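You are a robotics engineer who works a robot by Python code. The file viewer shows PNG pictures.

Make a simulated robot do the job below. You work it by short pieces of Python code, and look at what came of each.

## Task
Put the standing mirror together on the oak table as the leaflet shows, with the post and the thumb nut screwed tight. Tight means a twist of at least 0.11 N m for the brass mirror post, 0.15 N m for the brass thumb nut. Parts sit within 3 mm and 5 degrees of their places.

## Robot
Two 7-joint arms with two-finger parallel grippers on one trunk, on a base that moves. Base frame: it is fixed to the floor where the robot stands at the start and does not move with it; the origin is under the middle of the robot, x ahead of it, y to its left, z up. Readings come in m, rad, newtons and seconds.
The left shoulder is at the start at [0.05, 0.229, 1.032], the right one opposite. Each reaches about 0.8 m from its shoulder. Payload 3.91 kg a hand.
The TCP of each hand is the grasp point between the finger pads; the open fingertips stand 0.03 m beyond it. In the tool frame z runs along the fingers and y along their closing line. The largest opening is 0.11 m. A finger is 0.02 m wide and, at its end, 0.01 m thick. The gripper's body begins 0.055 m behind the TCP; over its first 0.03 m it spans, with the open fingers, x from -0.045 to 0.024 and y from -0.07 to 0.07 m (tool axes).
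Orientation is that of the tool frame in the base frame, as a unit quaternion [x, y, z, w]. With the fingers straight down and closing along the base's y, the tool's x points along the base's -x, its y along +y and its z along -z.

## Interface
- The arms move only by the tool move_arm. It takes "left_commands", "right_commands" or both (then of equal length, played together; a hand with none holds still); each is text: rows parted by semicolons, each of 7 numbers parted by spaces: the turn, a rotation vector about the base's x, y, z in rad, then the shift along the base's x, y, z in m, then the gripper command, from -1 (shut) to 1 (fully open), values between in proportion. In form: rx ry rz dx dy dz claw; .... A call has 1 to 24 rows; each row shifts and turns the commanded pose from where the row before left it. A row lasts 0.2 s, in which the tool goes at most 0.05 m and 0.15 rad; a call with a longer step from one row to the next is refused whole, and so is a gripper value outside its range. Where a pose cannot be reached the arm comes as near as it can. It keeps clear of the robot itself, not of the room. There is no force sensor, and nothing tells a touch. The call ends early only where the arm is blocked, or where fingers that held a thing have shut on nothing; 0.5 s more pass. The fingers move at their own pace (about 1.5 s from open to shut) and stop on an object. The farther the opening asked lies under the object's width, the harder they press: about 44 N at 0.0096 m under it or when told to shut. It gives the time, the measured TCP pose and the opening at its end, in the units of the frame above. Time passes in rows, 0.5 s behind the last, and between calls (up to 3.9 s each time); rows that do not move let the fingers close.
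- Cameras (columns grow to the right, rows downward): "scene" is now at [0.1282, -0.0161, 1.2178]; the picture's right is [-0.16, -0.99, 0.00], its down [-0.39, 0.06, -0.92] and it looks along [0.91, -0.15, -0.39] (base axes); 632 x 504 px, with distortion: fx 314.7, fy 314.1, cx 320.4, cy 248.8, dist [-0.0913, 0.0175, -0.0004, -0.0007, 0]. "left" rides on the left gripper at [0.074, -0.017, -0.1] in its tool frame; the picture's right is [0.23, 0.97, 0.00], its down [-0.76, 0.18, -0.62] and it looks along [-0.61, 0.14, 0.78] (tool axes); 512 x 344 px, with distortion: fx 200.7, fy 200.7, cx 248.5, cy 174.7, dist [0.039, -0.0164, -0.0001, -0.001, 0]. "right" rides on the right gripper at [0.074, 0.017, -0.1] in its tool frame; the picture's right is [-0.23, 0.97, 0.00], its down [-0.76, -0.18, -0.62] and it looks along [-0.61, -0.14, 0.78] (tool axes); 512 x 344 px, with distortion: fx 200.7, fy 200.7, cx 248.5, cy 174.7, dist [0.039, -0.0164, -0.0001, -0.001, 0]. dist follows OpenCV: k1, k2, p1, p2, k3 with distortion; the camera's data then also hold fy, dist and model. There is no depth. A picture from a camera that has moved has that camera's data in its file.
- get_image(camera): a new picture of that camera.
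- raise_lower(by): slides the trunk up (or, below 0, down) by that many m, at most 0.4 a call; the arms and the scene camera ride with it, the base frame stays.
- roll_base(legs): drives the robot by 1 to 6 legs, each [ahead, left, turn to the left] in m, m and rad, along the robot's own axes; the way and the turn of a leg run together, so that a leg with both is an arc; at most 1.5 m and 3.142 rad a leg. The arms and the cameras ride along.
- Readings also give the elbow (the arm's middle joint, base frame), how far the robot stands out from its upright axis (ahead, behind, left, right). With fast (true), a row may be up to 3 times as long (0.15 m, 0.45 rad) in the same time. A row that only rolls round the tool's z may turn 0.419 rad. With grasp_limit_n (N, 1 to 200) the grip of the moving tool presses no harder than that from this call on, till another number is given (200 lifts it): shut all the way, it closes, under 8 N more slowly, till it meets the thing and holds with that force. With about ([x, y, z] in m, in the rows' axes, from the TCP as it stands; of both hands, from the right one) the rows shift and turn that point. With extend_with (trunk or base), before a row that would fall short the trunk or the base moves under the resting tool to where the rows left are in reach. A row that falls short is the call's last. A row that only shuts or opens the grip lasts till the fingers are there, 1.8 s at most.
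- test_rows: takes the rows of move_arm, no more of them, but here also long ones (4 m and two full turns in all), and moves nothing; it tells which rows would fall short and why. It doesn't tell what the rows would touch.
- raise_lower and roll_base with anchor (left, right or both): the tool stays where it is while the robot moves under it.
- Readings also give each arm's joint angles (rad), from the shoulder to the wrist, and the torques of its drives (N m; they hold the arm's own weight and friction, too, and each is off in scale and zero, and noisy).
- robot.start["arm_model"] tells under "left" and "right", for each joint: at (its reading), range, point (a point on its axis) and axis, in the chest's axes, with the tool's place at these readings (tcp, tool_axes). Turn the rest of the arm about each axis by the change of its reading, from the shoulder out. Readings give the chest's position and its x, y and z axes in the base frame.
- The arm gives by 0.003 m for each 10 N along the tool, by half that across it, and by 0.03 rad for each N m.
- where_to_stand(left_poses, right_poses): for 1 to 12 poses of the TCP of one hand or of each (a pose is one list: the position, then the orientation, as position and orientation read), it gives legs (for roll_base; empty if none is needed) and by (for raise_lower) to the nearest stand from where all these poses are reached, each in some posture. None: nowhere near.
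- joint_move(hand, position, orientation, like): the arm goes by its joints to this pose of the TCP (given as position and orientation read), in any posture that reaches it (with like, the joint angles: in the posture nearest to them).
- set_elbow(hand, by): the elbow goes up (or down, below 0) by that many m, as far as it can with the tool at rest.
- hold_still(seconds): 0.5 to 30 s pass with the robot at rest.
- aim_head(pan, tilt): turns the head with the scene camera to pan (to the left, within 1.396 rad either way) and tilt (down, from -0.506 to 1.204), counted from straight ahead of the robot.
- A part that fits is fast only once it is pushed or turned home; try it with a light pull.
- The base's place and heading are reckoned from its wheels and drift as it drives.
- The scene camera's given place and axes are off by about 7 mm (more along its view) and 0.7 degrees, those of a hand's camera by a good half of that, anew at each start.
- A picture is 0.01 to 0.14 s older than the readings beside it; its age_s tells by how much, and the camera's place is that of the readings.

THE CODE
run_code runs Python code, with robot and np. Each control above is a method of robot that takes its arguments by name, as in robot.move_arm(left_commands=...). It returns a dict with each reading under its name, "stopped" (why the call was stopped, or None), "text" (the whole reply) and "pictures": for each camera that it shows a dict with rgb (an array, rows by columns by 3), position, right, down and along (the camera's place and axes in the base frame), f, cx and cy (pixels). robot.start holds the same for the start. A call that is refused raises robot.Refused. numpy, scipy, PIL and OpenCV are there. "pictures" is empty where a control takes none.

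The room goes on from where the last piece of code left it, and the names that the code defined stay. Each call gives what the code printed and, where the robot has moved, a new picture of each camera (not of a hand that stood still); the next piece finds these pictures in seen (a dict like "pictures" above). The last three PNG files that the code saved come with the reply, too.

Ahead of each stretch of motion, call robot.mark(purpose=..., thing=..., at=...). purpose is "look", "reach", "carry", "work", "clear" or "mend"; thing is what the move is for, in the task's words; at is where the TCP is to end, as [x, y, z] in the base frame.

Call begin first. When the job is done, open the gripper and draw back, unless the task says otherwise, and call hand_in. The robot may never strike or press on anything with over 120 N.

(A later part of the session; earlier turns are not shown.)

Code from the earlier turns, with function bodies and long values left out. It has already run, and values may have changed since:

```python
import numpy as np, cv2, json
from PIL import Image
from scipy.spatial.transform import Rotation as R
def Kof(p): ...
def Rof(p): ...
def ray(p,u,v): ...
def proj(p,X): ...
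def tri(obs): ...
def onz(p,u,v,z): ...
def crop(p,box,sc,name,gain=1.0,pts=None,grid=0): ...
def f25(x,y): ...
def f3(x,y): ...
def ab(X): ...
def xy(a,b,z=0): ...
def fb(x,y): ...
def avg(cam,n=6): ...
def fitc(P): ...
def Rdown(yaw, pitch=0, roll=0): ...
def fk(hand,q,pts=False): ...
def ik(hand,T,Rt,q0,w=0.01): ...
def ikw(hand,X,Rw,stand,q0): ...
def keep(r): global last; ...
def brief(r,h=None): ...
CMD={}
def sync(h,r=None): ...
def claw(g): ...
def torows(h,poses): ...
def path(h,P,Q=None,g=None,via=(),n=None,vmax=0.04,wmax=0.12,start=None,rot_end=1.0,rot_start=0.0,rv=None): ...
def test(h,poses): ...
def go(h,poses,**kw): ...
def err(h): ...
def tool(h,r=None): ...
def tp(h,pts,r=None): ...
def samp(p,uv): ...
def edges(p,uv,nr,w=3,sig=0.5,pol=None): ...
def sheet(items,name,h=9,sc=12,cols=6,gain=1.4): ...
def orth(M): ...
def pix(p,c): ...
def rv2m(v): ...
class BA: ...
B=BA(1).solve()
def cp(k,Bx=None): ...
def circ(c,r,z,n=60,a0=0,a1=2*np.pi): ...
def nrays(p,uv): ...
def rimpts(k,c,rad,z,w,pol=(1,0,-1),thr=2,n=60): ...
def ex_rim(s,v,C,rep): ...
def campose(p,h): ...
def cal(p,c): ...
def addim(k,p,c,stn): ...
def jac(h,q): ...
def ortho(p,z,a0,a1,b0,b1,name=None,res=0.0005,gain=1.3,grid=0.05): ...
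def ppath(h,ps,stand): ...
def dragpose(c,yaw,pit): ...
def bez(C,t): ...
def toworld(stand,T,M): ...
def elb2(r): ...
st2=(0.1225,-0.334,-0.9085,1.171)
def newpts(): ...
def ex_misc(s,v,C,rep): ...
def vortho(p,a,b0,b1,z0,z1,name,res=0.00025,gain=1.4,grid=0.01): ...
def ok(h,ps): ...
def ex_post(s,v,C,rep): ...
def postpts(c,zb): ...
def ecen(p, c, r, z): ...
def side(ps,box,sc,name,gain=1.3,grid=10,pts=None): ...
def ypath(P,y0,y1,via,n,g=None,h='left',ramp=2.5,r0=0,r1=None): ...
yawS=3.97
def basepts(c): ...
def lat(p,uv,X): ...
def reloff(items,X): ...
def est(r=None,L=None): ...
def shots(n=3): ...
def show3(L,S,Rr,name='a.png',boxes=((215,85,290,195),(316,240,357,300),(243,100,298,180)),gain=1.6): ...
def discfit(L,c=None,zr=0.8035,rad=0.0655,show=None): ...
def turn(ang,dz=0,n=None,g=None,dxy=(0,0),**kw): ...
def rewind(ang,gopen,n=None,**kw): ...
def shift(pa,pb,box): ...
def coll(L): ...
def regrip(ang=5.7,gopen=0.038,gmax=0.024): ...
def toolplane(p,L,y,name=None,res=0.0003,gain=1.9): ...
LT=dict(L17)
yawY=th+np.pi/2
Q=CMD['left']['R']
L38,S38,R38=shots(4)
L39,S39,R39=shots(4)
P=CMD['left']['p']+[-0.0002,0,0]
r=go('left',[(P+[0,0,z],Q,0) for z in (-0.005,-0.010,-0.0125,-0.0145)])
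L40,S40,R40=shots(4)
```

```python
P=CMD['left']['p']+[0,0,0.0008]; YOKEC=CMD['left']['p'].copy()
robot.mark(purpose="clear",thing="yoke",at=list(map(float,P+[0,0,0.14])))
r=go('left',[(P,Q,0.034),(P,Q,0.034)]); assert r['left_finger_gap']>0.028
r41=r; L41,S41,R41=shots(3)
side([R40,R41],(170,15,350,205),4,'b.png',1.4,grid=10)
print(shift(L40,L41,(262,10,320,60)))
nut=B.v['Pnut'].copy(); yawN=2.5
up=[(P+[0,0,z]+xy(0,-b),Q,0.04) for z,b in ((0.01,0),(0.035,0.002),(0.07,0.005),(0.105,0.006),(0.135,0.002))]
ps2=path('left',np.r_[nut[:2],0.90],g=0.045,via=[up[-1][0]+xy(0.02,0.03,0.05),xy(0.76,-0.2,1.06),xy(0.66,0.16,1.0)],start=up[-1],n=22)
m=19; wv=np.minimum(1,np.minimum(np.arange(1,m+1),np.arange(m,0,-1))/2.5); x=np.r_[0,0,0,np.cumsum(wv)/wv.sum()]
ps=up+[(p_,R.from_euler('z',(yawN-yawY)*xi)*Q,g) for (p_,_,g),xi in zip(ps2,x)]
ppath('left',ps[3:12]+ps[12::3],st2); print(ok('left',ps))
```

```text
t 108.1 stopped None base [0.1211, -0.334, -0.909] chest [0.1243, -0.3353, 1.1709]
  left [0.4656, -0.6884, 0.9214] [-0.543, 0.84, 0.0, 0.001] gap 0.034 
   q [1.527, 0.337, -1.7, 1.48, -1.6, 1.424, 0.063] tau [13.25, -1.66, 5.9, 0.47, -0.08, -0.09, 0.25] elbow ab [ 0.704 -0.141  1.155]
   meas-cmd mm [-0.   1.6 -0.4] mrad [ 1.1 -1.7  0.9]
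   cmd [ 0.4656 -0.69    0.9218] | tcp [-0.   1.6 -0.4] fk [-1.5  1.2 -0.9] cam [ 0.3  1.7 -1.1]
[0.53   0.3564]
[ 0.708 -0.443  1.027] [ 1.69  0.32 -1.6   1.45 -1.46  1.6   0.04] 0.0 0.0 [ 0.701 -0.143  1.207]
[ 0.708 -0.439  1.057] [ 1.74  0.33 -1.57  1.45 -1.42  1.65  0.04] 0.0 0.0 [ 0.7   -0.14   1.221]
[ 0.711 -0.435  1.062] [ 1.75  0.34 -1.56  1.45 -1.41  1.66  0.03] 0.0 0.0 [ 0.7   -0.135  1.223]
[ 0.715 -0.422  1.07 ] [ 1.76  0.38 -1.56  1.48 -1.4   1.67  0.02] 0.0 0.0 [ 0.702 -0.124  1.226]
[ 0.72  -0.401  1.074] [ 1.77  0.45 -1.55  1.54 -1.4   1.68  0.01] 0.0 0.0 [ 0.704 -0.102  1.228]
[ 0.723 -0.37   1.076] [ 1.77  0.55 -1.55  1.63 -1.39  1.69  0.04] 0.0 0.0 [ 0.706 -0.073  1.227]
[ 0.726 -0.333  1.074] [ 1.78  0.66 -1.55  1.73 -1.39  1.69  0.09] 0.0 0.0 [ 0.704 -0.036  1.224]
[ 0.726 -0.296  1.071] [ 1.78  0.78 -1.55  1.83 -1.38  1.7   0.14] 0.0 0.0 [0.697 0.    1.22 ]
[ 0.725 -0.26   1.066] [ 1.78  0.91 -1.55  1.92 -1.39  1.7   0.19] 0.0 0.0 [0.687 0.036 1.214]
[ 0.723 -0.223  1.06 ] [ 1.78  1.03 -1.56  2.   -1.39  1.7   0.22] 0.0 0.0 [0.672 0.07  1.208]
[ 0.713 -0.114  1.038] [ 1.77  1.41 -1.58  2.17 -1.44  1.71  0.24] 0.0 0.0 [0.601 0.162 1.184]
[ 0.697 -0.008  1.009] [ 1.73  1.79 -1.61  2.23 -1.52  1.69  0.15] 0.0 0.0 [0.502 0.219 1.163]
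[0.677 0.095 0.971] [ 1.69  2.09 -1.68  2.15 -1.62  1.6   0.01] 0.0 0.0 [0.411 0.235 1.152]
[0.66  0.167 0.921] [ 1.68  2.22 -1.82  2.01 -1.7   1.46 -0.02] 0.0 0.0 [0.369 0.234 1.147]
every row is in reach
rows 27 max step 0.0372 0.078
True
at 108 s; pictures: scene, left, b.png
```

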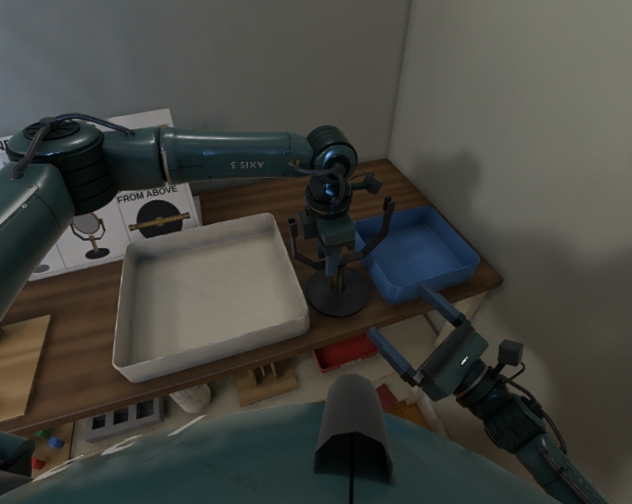

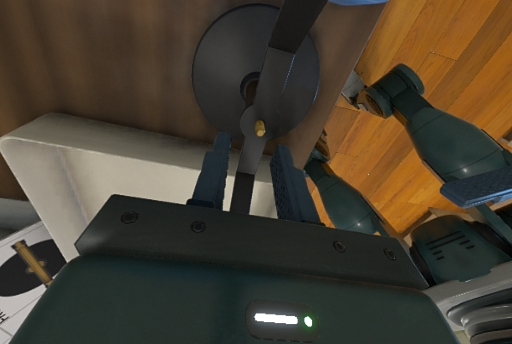

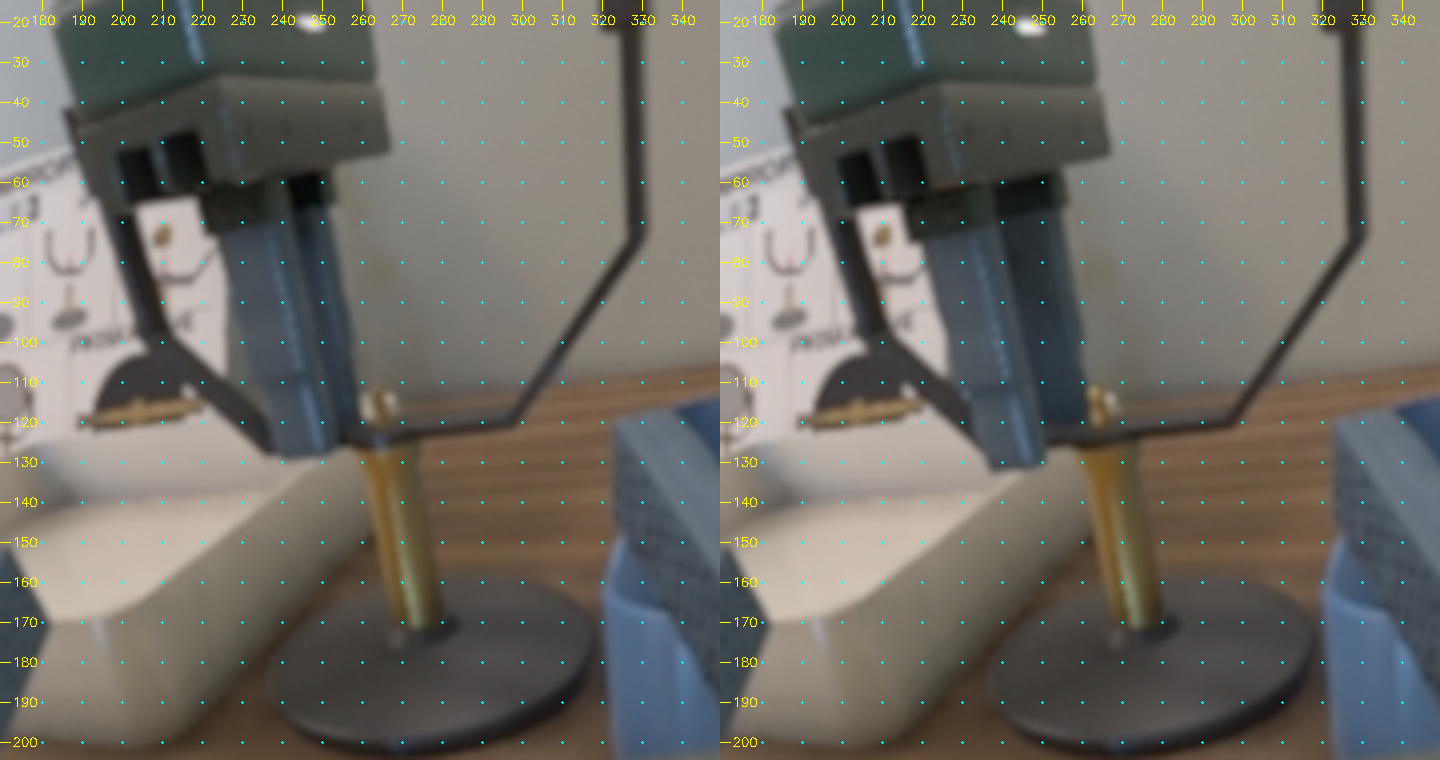

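```python
ps2=path('left',np.r_[nut[:2]-[0.001,0.0017],0.89],g=0.045,via=[up[-1][0]+xy(0.02,0.03,0.05),xy(0.76,-0.2,1.06),xy(0.66,0.16,1.0)],start=up[-1],n=19)
m=16; wv=np.minimum(1,np.minimum(np.arange(1,m+1),np.arange(m,0,-1))/2.5); x=np.r_[0,0,0,np.cumsum(wv)/wv.sum()]
ps=up+[(p_,R.from_euler('z',(yawN-yawY)*xi)*Q,g) for (p_,_,g),xi in zip(ps2,x)]
assert ok('left',ps)
robot.mark(purpose="reach",thing="brass thumb nut",at=list(map(float,np.r_[nut[:2],0.841])))
r=go('left',ps); r42=r; L42,S42,R42=shots(4)
for k,p,c in [('L42',L42,'left'),('S42',S42,'scene'),('R42',R42,'right')]: addim(k,p,c,2)
p=cp('L42'); crop(p,(205,75,305,165),12,'a.png',1.2,grid=10,pts=proj(p,np.r_[circ(nut,.013,.8206,30),circ(nut,.013,.806,30)]))
```

```text
every row is in reach
rows 24 max step 0.0432 0.094
t 113.3 stopped None base [0.1211, -0.334, -0.909] chest [0.1243, -0.3353, 1.1712]
  left [0.6726, -0.1118, 0.8883] [0.949, -0.314, -0.003, 0.002] gap 0.0449 
   q [1.703, 2.222, -1.927, 1.97, -1.74, 1.377, 0.047] tau [-2.94, -3.02, 5.23, 0.97, 0.0, -0.11, 0.34] elbow ab [0.371 0.232 1.14 ]
   meas-cmd mm [ 1.   0.6 -1.7] mrad [-1.9  7.   2.5]
   cmd [ 0.6716 -0.1124  0.89  ] | tcp [ 1.   0.6 -1.7] fk [-0.8  1.6 -0.9] cam [ 0.   1.6 -1.5]
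at 113 s; pictures: scene, left, a.png
```

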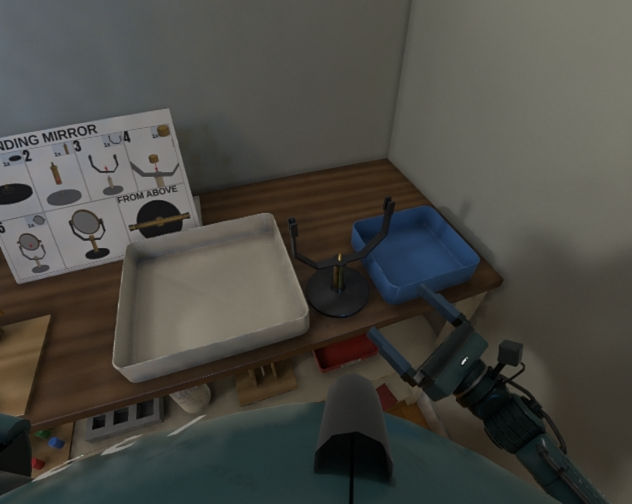

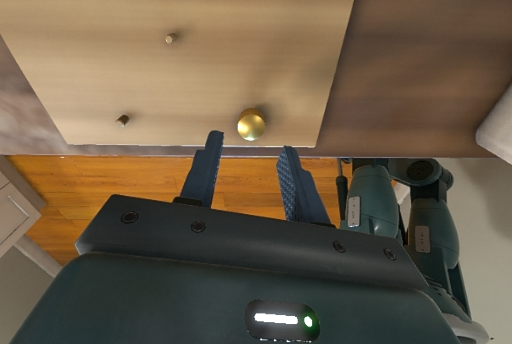

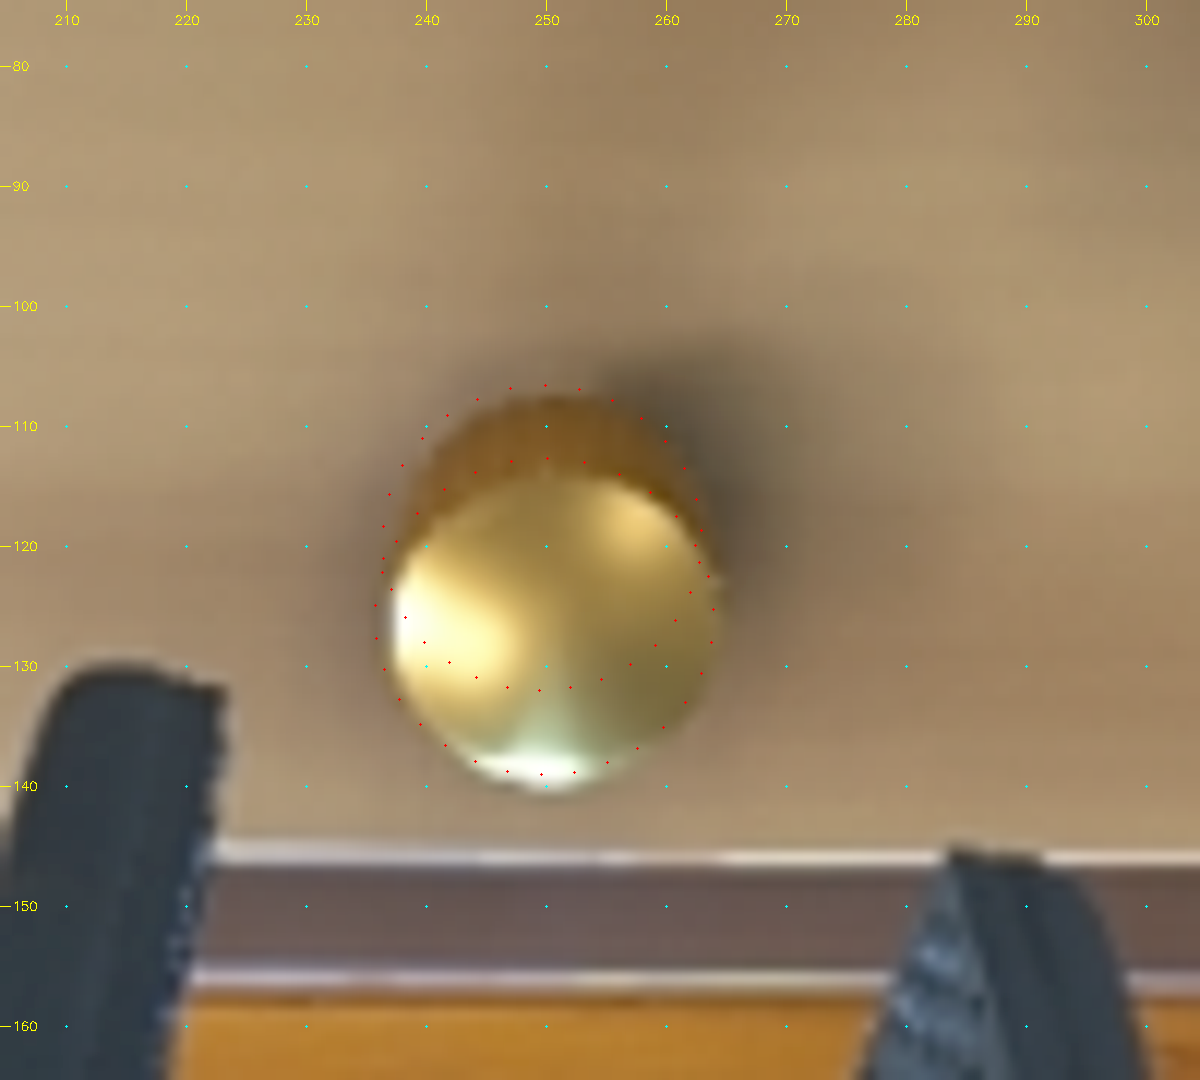

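```python
items=[('bFR L42',L42,proj(cp('L42'),B.v['PbFR'])[0]),('bFL L42',L42,proj(cp('L42'),B.v['PbFL'])[0])]
sheet(items,'a.png',h=12,sc=12,cols=2)
ims=[]
for k in ['L16','L17','L33','L34','L42']:
    a_,b_,_=ab(nut); im=ortho(cp(k),0.8206,a_-.02,a_+.02,b_-.02,b_+.02,res=0.000125).copy(); cv2.circle(im,(160,160),104,(255,0,0),1); ims.append(im[:320,:320])
    print(k,(ab(cp(k)['position'])-ab(nut)).round(3))
Image.fromarray(np.hstack(ims)).save('b.png')
```

```text
L16 [0.075 0.088 0.228]
L17 [0.074 0.087 0.168]
L33 [0.086 0.01  0.258]
L34 [0.088 0.005 0.121]
L42 [0.082 0.004 0.172]
at 113 s; pictures: a.png, b.png
```

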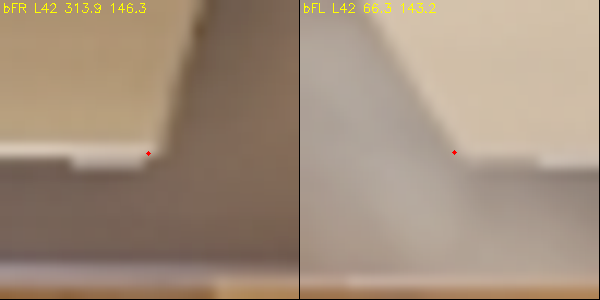

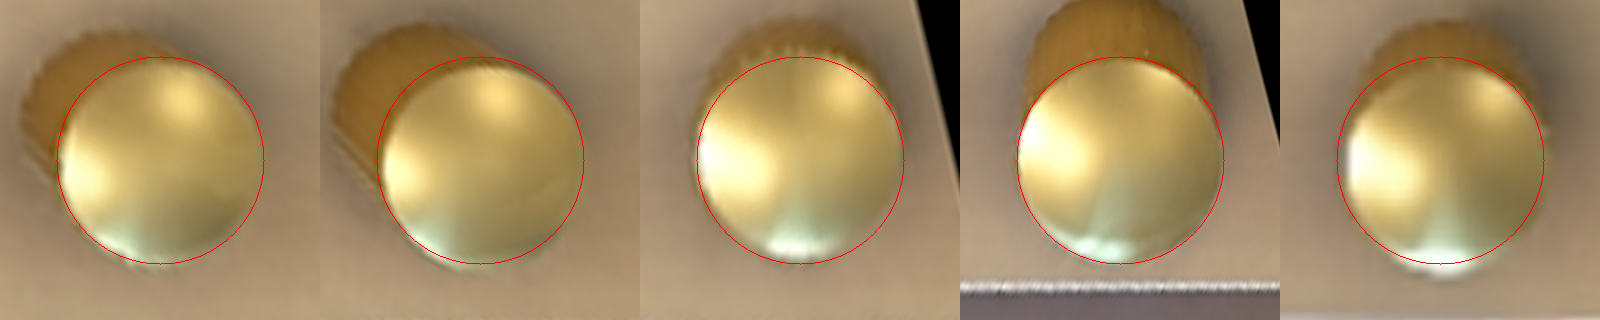

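```python
p=cp('L42'); uvn=np.array([250.8,127.2])+ecen(p,nut,.013,.821); nw=onz(p,*uvn,0.821); t,Rt=B.toolpose('L42')
d=nw-(t+Rt@[0,0,0.02]); print(d)
P=CMD['left']['p']+np.r_[d[:2],0]; P[2]=0.8422; Q=CMD['left']['R']
r=go('left',path('left',P,g=0.04,n=4)); r43=r; L43=avg('left',4); est(None,L43); addim('L43',L43,'left',2); p=cp('L43')
t,Rt=B.toolpose('L43'); zt=t[2]-0.821; print(t,zt)
crop(LT,(210,115,295,185),14,'a.png',1.2,grid=10,pts=None) if False else None
LTn=dict(LT); LTn['rgb']=L43['rgb']
crop(LTn,(210,115,295,185),14,'a.png',1.2,grid=10,pts=proj(LT,np.r_[circ([0,0],.013,zt,30),circ([0,0],.013,zt+.016,30)]))
```

```text
[-0.0003 -0.0003 -0.0475]
t 114.6 stopped None base [0.1211, -0.334, -0.909] chest [0.1245, -0.3347, 1.1722]
  left [0.6709, -0.1124, 0.8413] [0.949, -0.314, -0.004, 0.002] gap 0.0398 
   q [1.731, 2.183, -2.1, 1.913, -1.796, 1.236, 0.061] tau [-3.28, -2.85, 5.08, 1.56, -0.23, -0.13, 0.32] elbow ab [0.382 0.233 1.14 ]
   meas-cmd mm [-0.4  0.3 -0.9] mrad [-1.3  8.9  2.5]
   cmd [ 0.6713 -0.1127  0.8422] | tcp [-0.4  0.3 -0.9] fk [-1.6  1.3 -0.1] cam [-1.5  2.5 -0.8]
[ 0.6698 -0.1102  0.8414] 0.020449863000781776
at 115 s; pictures: scene, left, a.png
```

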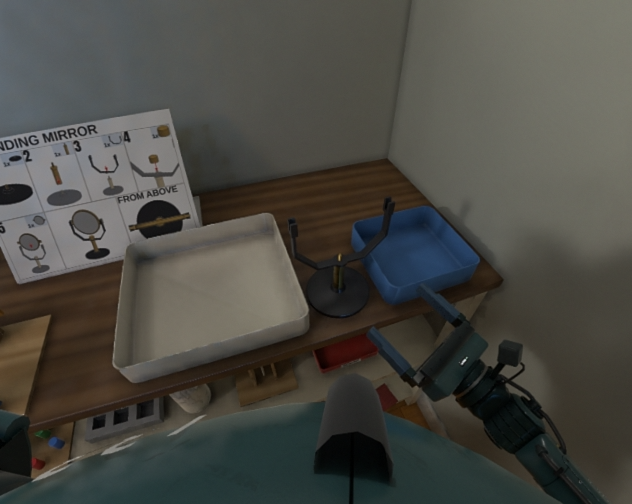

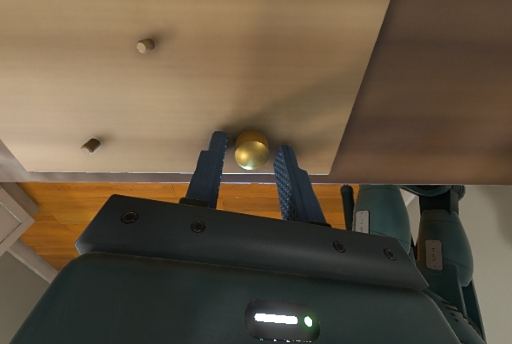

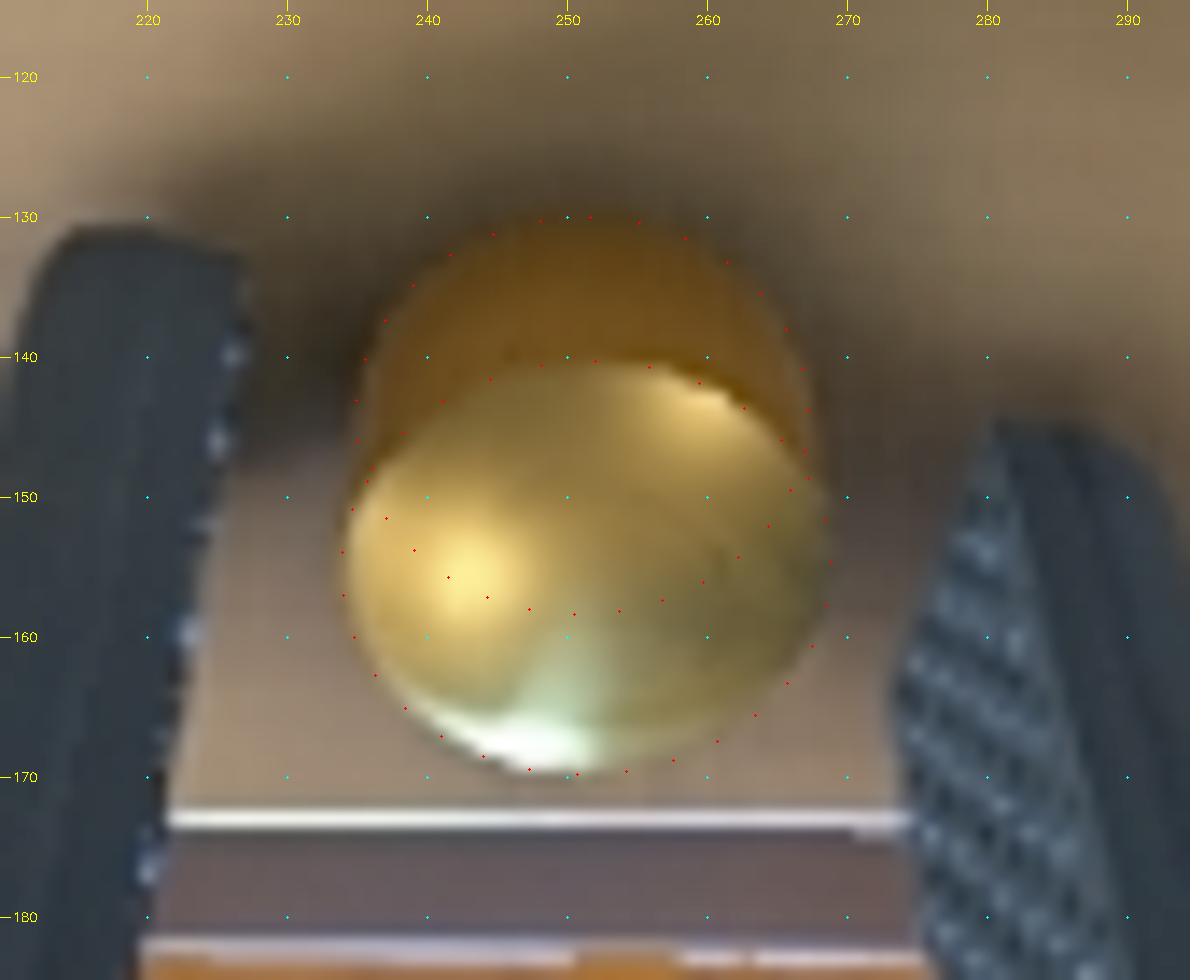

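```python
P=CMD['left']['p']
r=go('left',[(P,Q,0.0)],grasp_limit_n=25); r44=r; L44=avg('left',3)
assert 0.021<r['left_finger_gap']<0.028
NC=np.array([0.4553,-0.7122])
robot.mark(purpose="carry",thing="brass thumb nut",at=[0.4553,-0.7122,0.936])
r=go('left',[(P+[0,0,z],Q,0) for z in (0.008,0.022,0.035)]); r45=r; L45=avg('left',3)
side([L43,L44,L45],(220,110,285,185),8,'a.png',1.3)
top=np.r_[NC,1.03]
ps=ypath(top,yawN,yawS,[xy(0.67,0.12,1.0),xy(0.78,-0.25,1.09),np.r_[NC,1.13],np.r_[NC,1.10]],20,r1=18)
ps+=[(np.r_[NC,z],ps[-1][1],0) for z in (1.005,0.98,0.962,0.954)]
ppath('left',ps[10:],st2); ok('left',ps)
```

```text
t 115.8 stopped None base [0.1211, -0.334, -0.909] chest [0.1245, -0.3347, 1.1722]
  left [0.6709, -0.1124, 0.8412] [0.949, -0.314, -0.003, 0.003] gap 0.0238 
   q [1.731, 2.183, -2.1, 1.913, -1.796, 1.236, 0.061] tau [-2.84, -2.93, 5.07, 1.25, -0.13, -0.15, 0.33] elbow ab [0.382 0.233 1.14 ]
   meas-cmd mm [-0.4  0.3 -1. ] mrad [-3.8  7.6  2.5]
t 116.8 stopped None base [0.1211, -0.334, -0.909] chest [0.1244, -0.3347, 1.1721]
  left [0.6709, -0.1122, 0.8762] [0.949, -0.314, -0.004, 0.002] gap 0.0238 
   q [1.689, 2.21, -1.967, 1.96, -1.751, 1.325, 0.054] tau [-2.97, -2.86, 5.34, 1.15, -0.03, -0.04, 0.19] elbow ab [0.372 0.235 1.146]
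   meas-cmd mm [-0.4  0.5 -1. ] mrad [-1.3  8.9  2.5]
[ 0.719 -0.185  1.059] [ 2.    1.15 -1.81  2.07 -1.34  1.63  2.09] 0.0 0.0 [0.646 0.106 1.227]
[ 0.721 -0.229  1.069] [ 2.    0.99 -1.79  1.98 -1.31  1.61  2.24] 0.0 0.0 [0.667 0.067 1.244]
[ 0.723 -0.272  1.079] [ 1.99  0.85 -1.78  1.88 -1.27  1.59  2.37] 0.0 0.0 [0.681 0.025 1.257]
[ 0.723 -0.317  1.087] [ 1.99  0.7  -1.77  1.77 -1.25  1.58  2.49] 0.0 0.0 [ 0.69  -0.018  1.268]
[ 0.721 -0.361  1.093] [ 1.98  0.56 -1.77  1.64 -1.23  1.57  2.59] 0.0 0.0 [ 0.692 -0.062  1.276]
[ 0.717 -0.406  1.094] [ 1.96  0.41 -1.77  1.51 -1.21  1.56  2.69] 0.0 0.0 [ 0.69  -0.107  1.279]
[ 0.712 -0.444  1.084] [ 1.93  0.29 -1.77  1.39 -1.21  1.54  2.76] 0.0 0.0 [ 0.684 -0.145  1.275]
[ 0.709 -0.46   1.06 ] [ 1.89  0.24 -1.8   1.36 -1.23  1.5   2.8 ] 0.0 0.0 [ 0.684 -0.161  1.264]
[ 0.708 -0.462  1.04 ] [ 1.86  0.24 -1.81  1.37 -1.26  1.47  2.81] 0.0 0.0 [ 0.686 -0.163  1.255]
[ 0.708 -0.462  1.03 ] [ 1.85  0.24 -1.82  1.37 -1.27  1.45  2.82] 0.0 0.0 [ 0.687 -0.163  1.25 ]
[ 0.708 -0.462  1.005] [ 1.81  0.24 -1.85  1.38 -1.3   1.41  2.83] 0.0 0.0 [ 0.689 -0.165  1.239]
[ 0.708 -0.462  0.98 ] [ 1.77  0.24 -1.87  1.39 -1.33  1.37  2.83] 0.0 0.0 [ 0.691 -0.167  1.226]
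[ 0.708 -0.462  0.962] [ 1.74  0.23 -1.89  1.38 -1.35  1.34  2.84] 0.0 0.0 [ 0.692 -0.169  1.218]
[ 0.708 -0.462  0.954] [ 1.73  0.23 -1.89  1.38 -1.36  1.32  2.84] 0.0 0.0 [ 0.693 -0.17   1.214]
every row is in reach
rows 24 max step 0.045 0.09
at 117 s; pictures: scene, left, a.png
```

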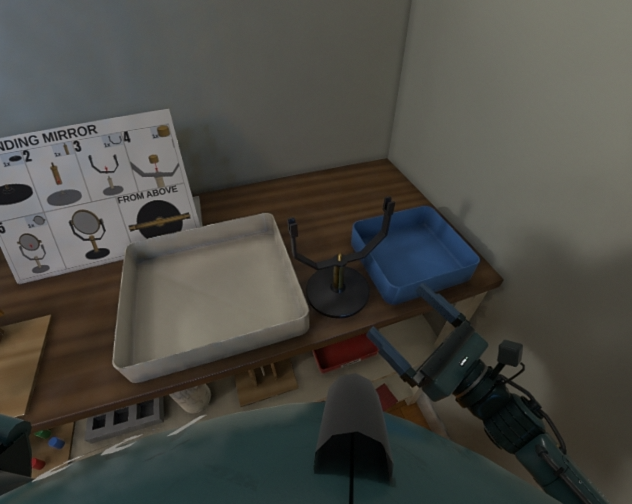

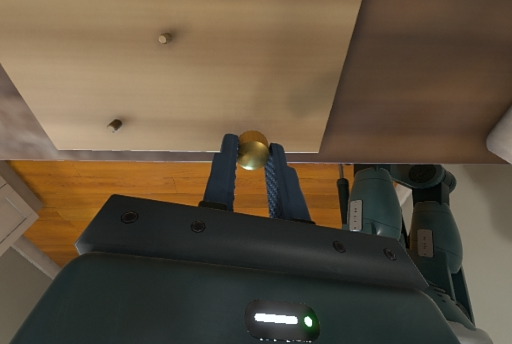

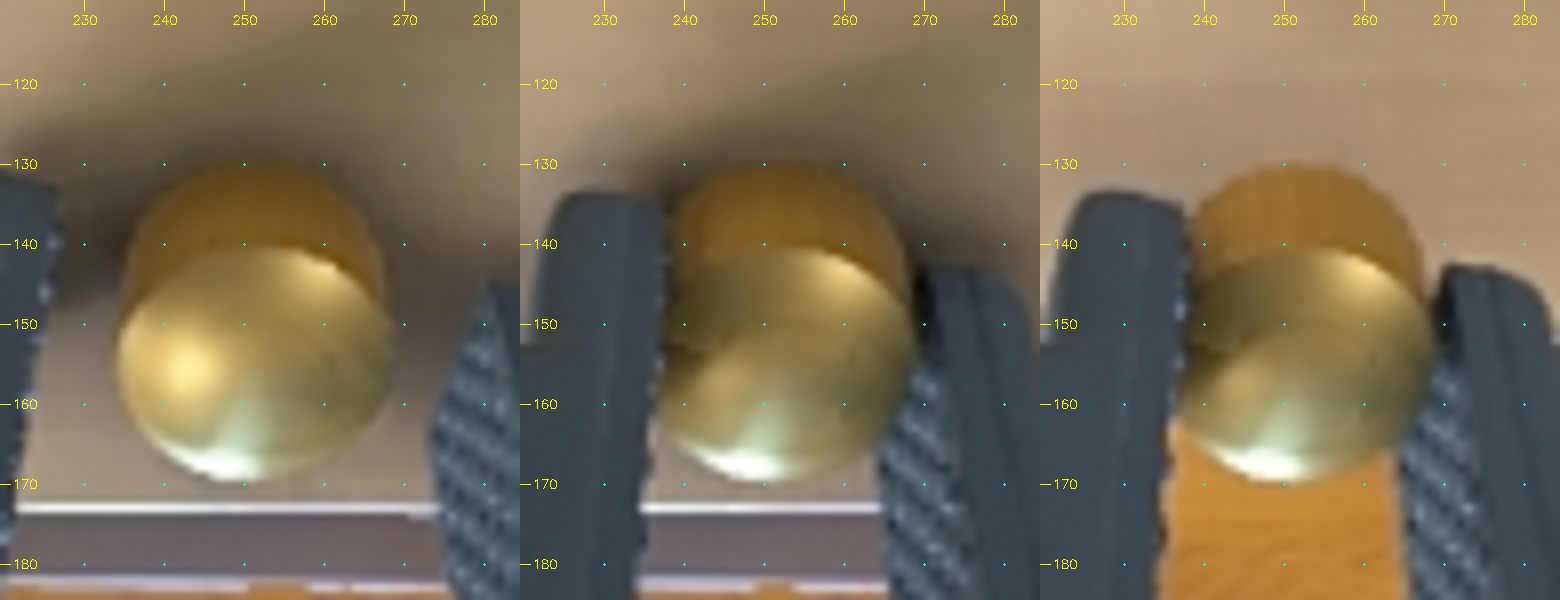

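```python
Qs=ps[-1][1]
ps=ps[:18]+[(np.r_[NC,z],Qs,0) for z in (1.033,1.007,0.984,0.967,0.958,0.954)]
r=go('left',ps); r46=r; L46,S46,R46=shots(4); discfit(L46)
for k,p,c in [('L46',L46,'left'),('S46',S46,'scene'),('R46',R46,'right')]: addim(k,p,c,2)
NB=((220,95,285,180),(322,230,358,280),(240,80,290,140))
show3(L46,S46,R46,boxes=NB,gain=1.8)
```

```text
t 121.9 stopped None base [0.1211, -0.334, -0.909] chest [0.1245, -0.3347, 1.1719]
  left [0.4555, -0.7115, 0.9541] [0.915, 0.404, -0.002, 0.001] gap 0.0238 
   q [1.641, 0.257, -1.761, 1.396, -1.473, 1.408, 2.866] tau [13.55, -1.57, 5.66, -0.33, -0.18, -0.08, 0.21] elbow ab [ 0.697 -0.162  1.187]
   meas-cmd mm [0.2 0.7 0.1] mrad [-3.4  2.9  3.2]
   cmd [ 0.4553 -0.7122  0.954 ] | tcp [0.2 0.7 0.1] fk [-0.9  1.   0.5] cam [-1.4  1.   0.3]
   disc: n 89 r 65.58 centre [ 0.4535 -0.7127]  tool-disc mm [  0.35   1.44 150.47] => tcp z 0.9540
at 122 s; pictures: scene, left, a.png
```

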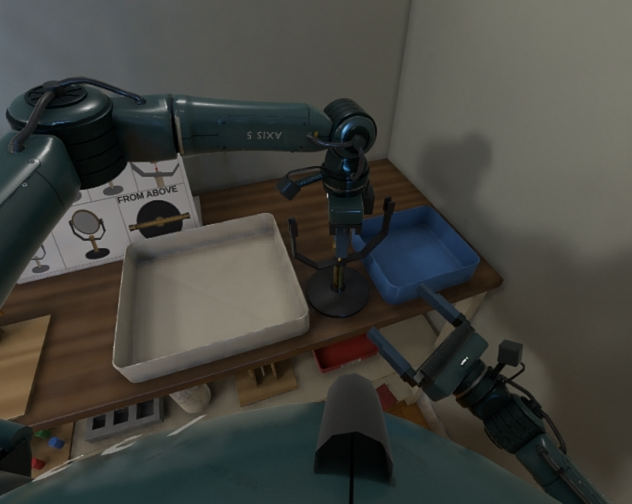

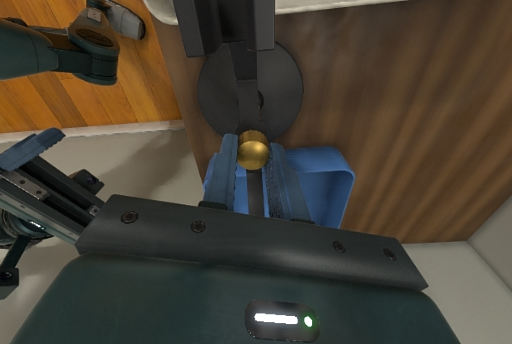

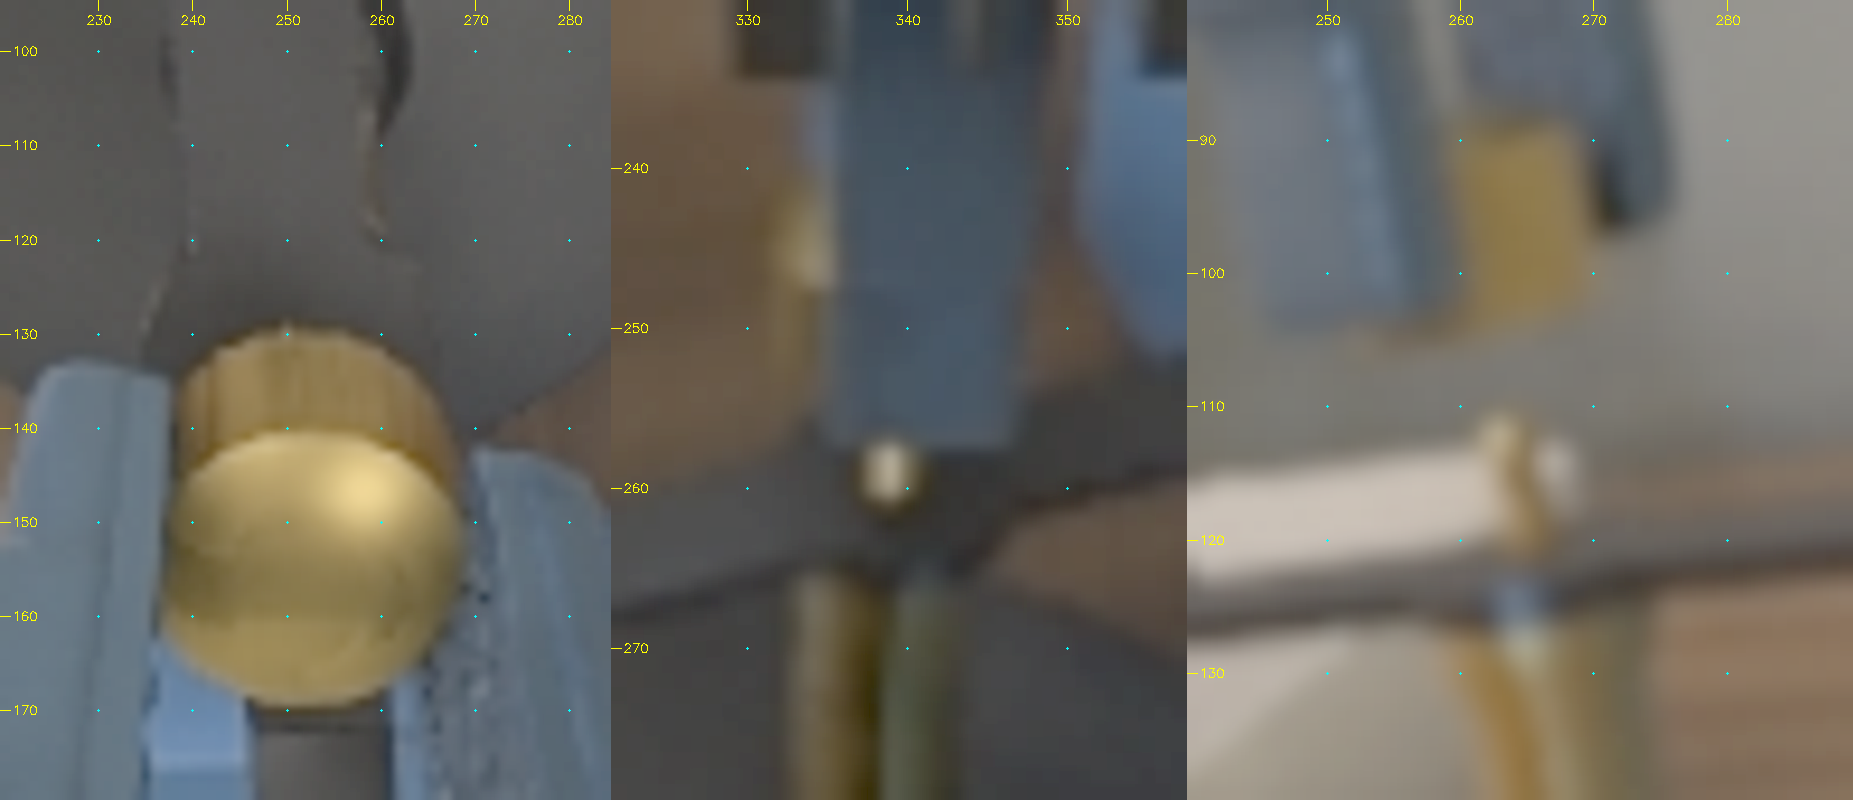

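```python
NC=NC+[0,-0.0005]
r=go('left',[(np.r_[NC,z],Qs,0) for z in (0.949,0.946,0.9435,0.9405)]); r47=r; L47,S47,R47=shots(4); discfit(L47)
show3(L47,S47,R47,boxes=NB,gain=1.8)
```

```text
t 123.0 stopped None base [0.1211, -0.334, -0.909] chest [0.1242, -0.3347, 1.172]
  left [0.4551, -0.7129, 0.9428] [0.915, 0.404, -0.003, 0.002] gap 0.0238 
   q [1.62, 0.255, -1.772, 1.391, -1.489, 1.388, 2.864] tau [12.04, -0.77, 3.99, -0.43, -0.25, 0.43, 0.22] elbow ab [ 0.699 -0.163  1.181]
   meas-cmd mm [-0.2 -0.2  2.3] mrad [-6.1  3.9  3.2]
   cmd [ 0.4553 -0.7127  0.9405] | tcp [-0.2 -0.2  2.3] fk [-0.4  1.5  1.5] cam [-1.6  1.7  2.6]
   disc: n 82 r 65.98 centre [ 0.4535 -0.712 ]  tool-disc mm [ -0.04   0.44 137.88] => tcp z 0.9414
at 123 s; pictures: scene, left, a.png
```

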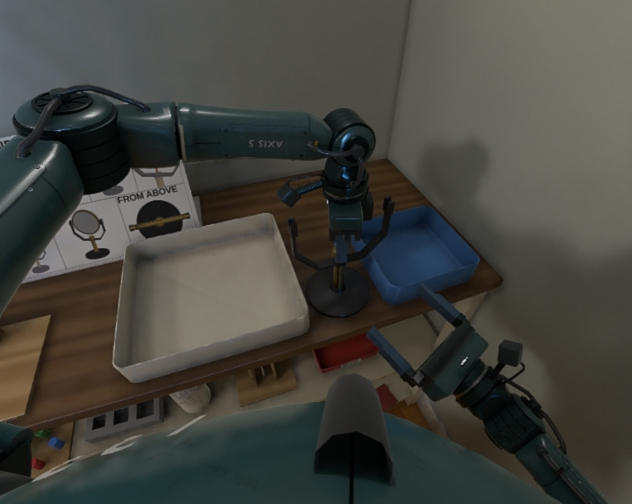

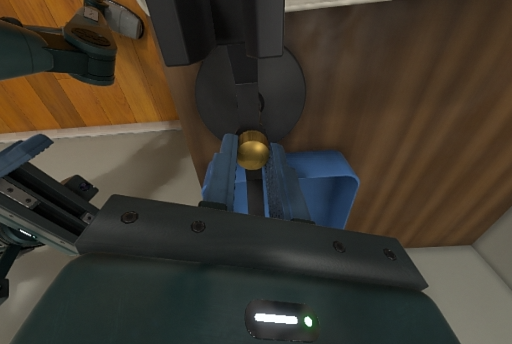

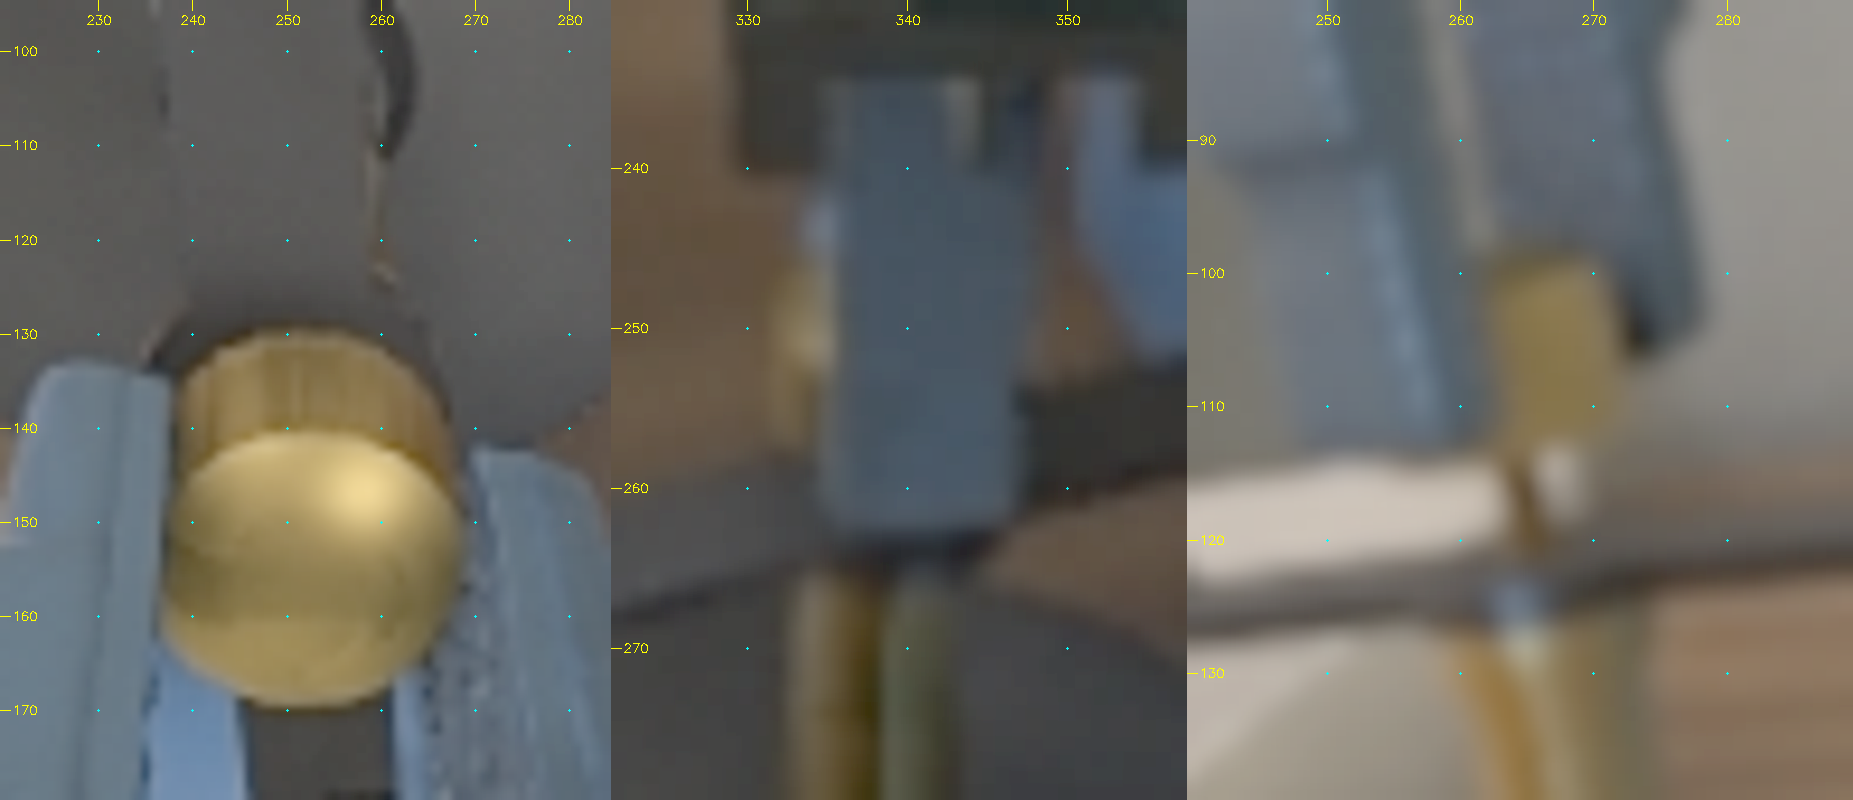

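```python
def force(ra,rb):
    J=jac('left',rb['left_joint angles']); dt=np.array(rb['left_joint torques'])-np.array(ra['left_joint torques'])
    Rc=orth(np.array(rb['chest axes']).T); rr=Rc.T@np.array([0,0,-0.036]); Jp=J[:3]+np.cross(J[3:].T,rr).T
    sg=np.array([.45,.5,.45,.45,.1,.1,.07]); A=-(Rc@Jp).T/sg[:,None]
    F=np.linalg.lstsq(A,dt/sg,rcond=None)[0]; print('force on tool',F.round(1),'+-',np.sqrt(np.diag(np.linalg.inv(A.T@A))).round(1),'res',(A@F-dt/sg).round(1))
force(r46,r47)
print(shift(R46,R47,(315,20,340,90)),shift(S46,S47,(285,215,305,255)),shift(S42,S47,(380,195,398,235)))
side([R42,R46,R47],(245,85,283,130),14,'a.png',1.5)
crop(R47,(140,0,350,135),6,'b.png',1.4,grid=10)
```

```text
force on tool [-1.3 -1.9  3.1] +- [0.4 0.4 0.9] res [-0.1 -0.   0.2  0.2 -0.1  0.  -0.1]
[-0.184  0.211] [-0.222   0.1276] [-0.4326  0.214 ]
at 123 s; pictures: a.png, b.png
```

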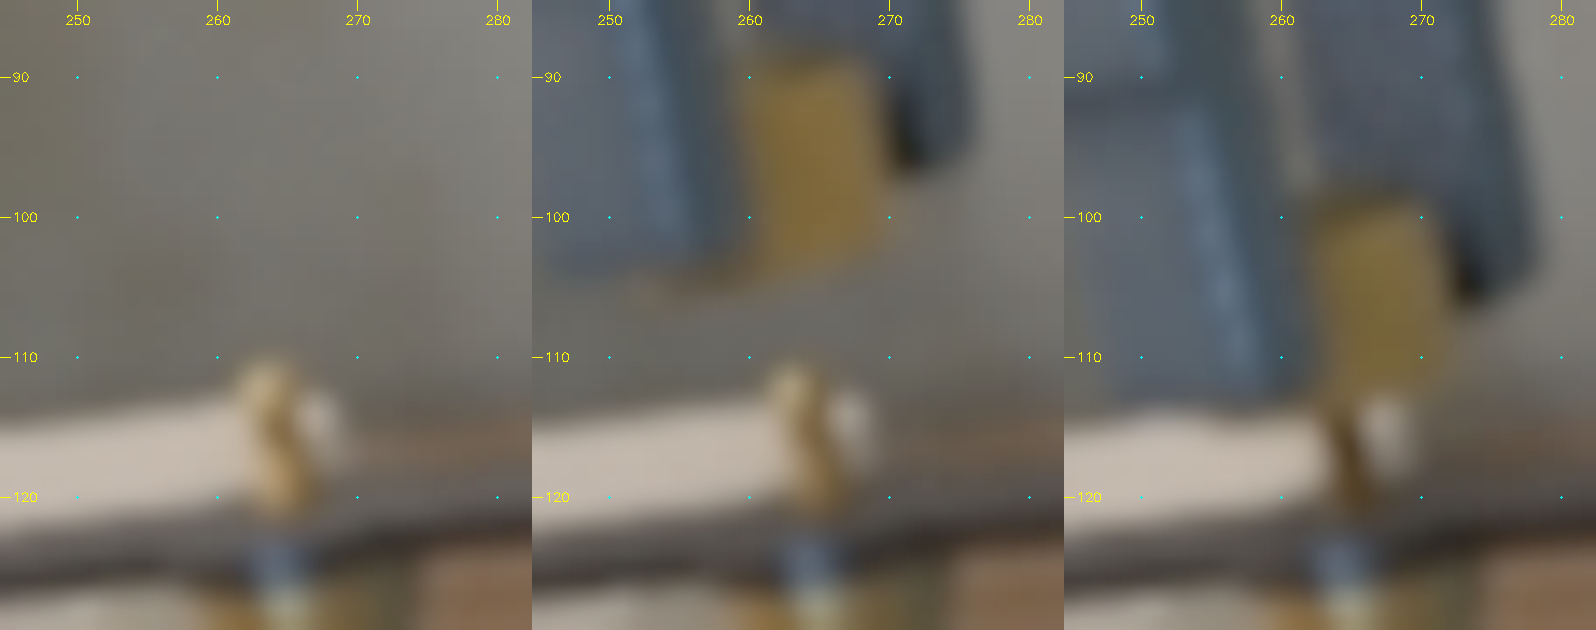

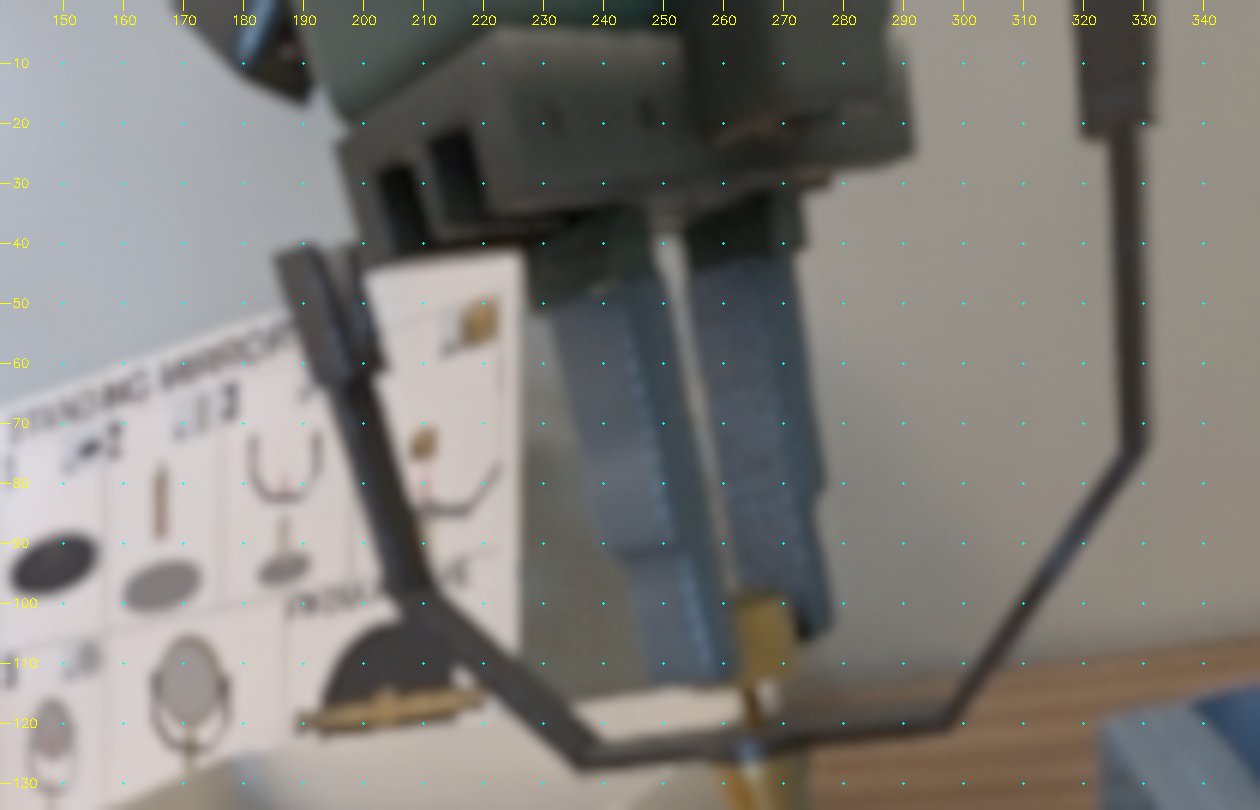

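```python
NC=NC+[-0.0006,-0.0009]
r=go('left',[(np.r_[NC,z],Qs,0) for z in (0.9402,0.9385)]); r48=r; L48,S48,R48=shots(4); discfit(L48); force(r46,r48)
show3(L48,S48,R48,boxes=NB,gain=1.8)
```

```text
t 123.7 stopped None base [0.1211, -0.334, -0.909] chest [0.1245, -0.3348, 1.1719]
  left [0.4559, -0.7129, 0.9382] [0.914, 0.405, -0.001, 0.001] gap 0.0238 
   q [1.614, 0.25, -1.775, 1.384, -1.492, 1.384, 2.864] tau [13.39, -1.34, 5.11, -0.2, -0.24, 0.19, 0.3] elbow ab [ 0.699 -0.167  1.182]
   meas-cmd mm [ 1.2  0.7 -0.3] mrad [-2.6  1.   5.8]
   cmd [ 0.4547 -0.7136  0.9385] | tcp [ 1.2  0.7 -0.3] fk [-0.3  1.6 -0.2] cam [-0.1  0.7 -0.8]
   disc: n 82 r 65.60 centre [ 0.4549 -0.7132]  tool-disc mm [ -0.35   0.22 133.87] => tcp z 0.9374
force on tool [-0.7 -1.   0.3] +- [0.4 0.4 0.9] res [-0.2  0.4  0.2 -0.4  0.2 -0.1 -1.3]
at 124 s; pictures: scene, left, a.png
```

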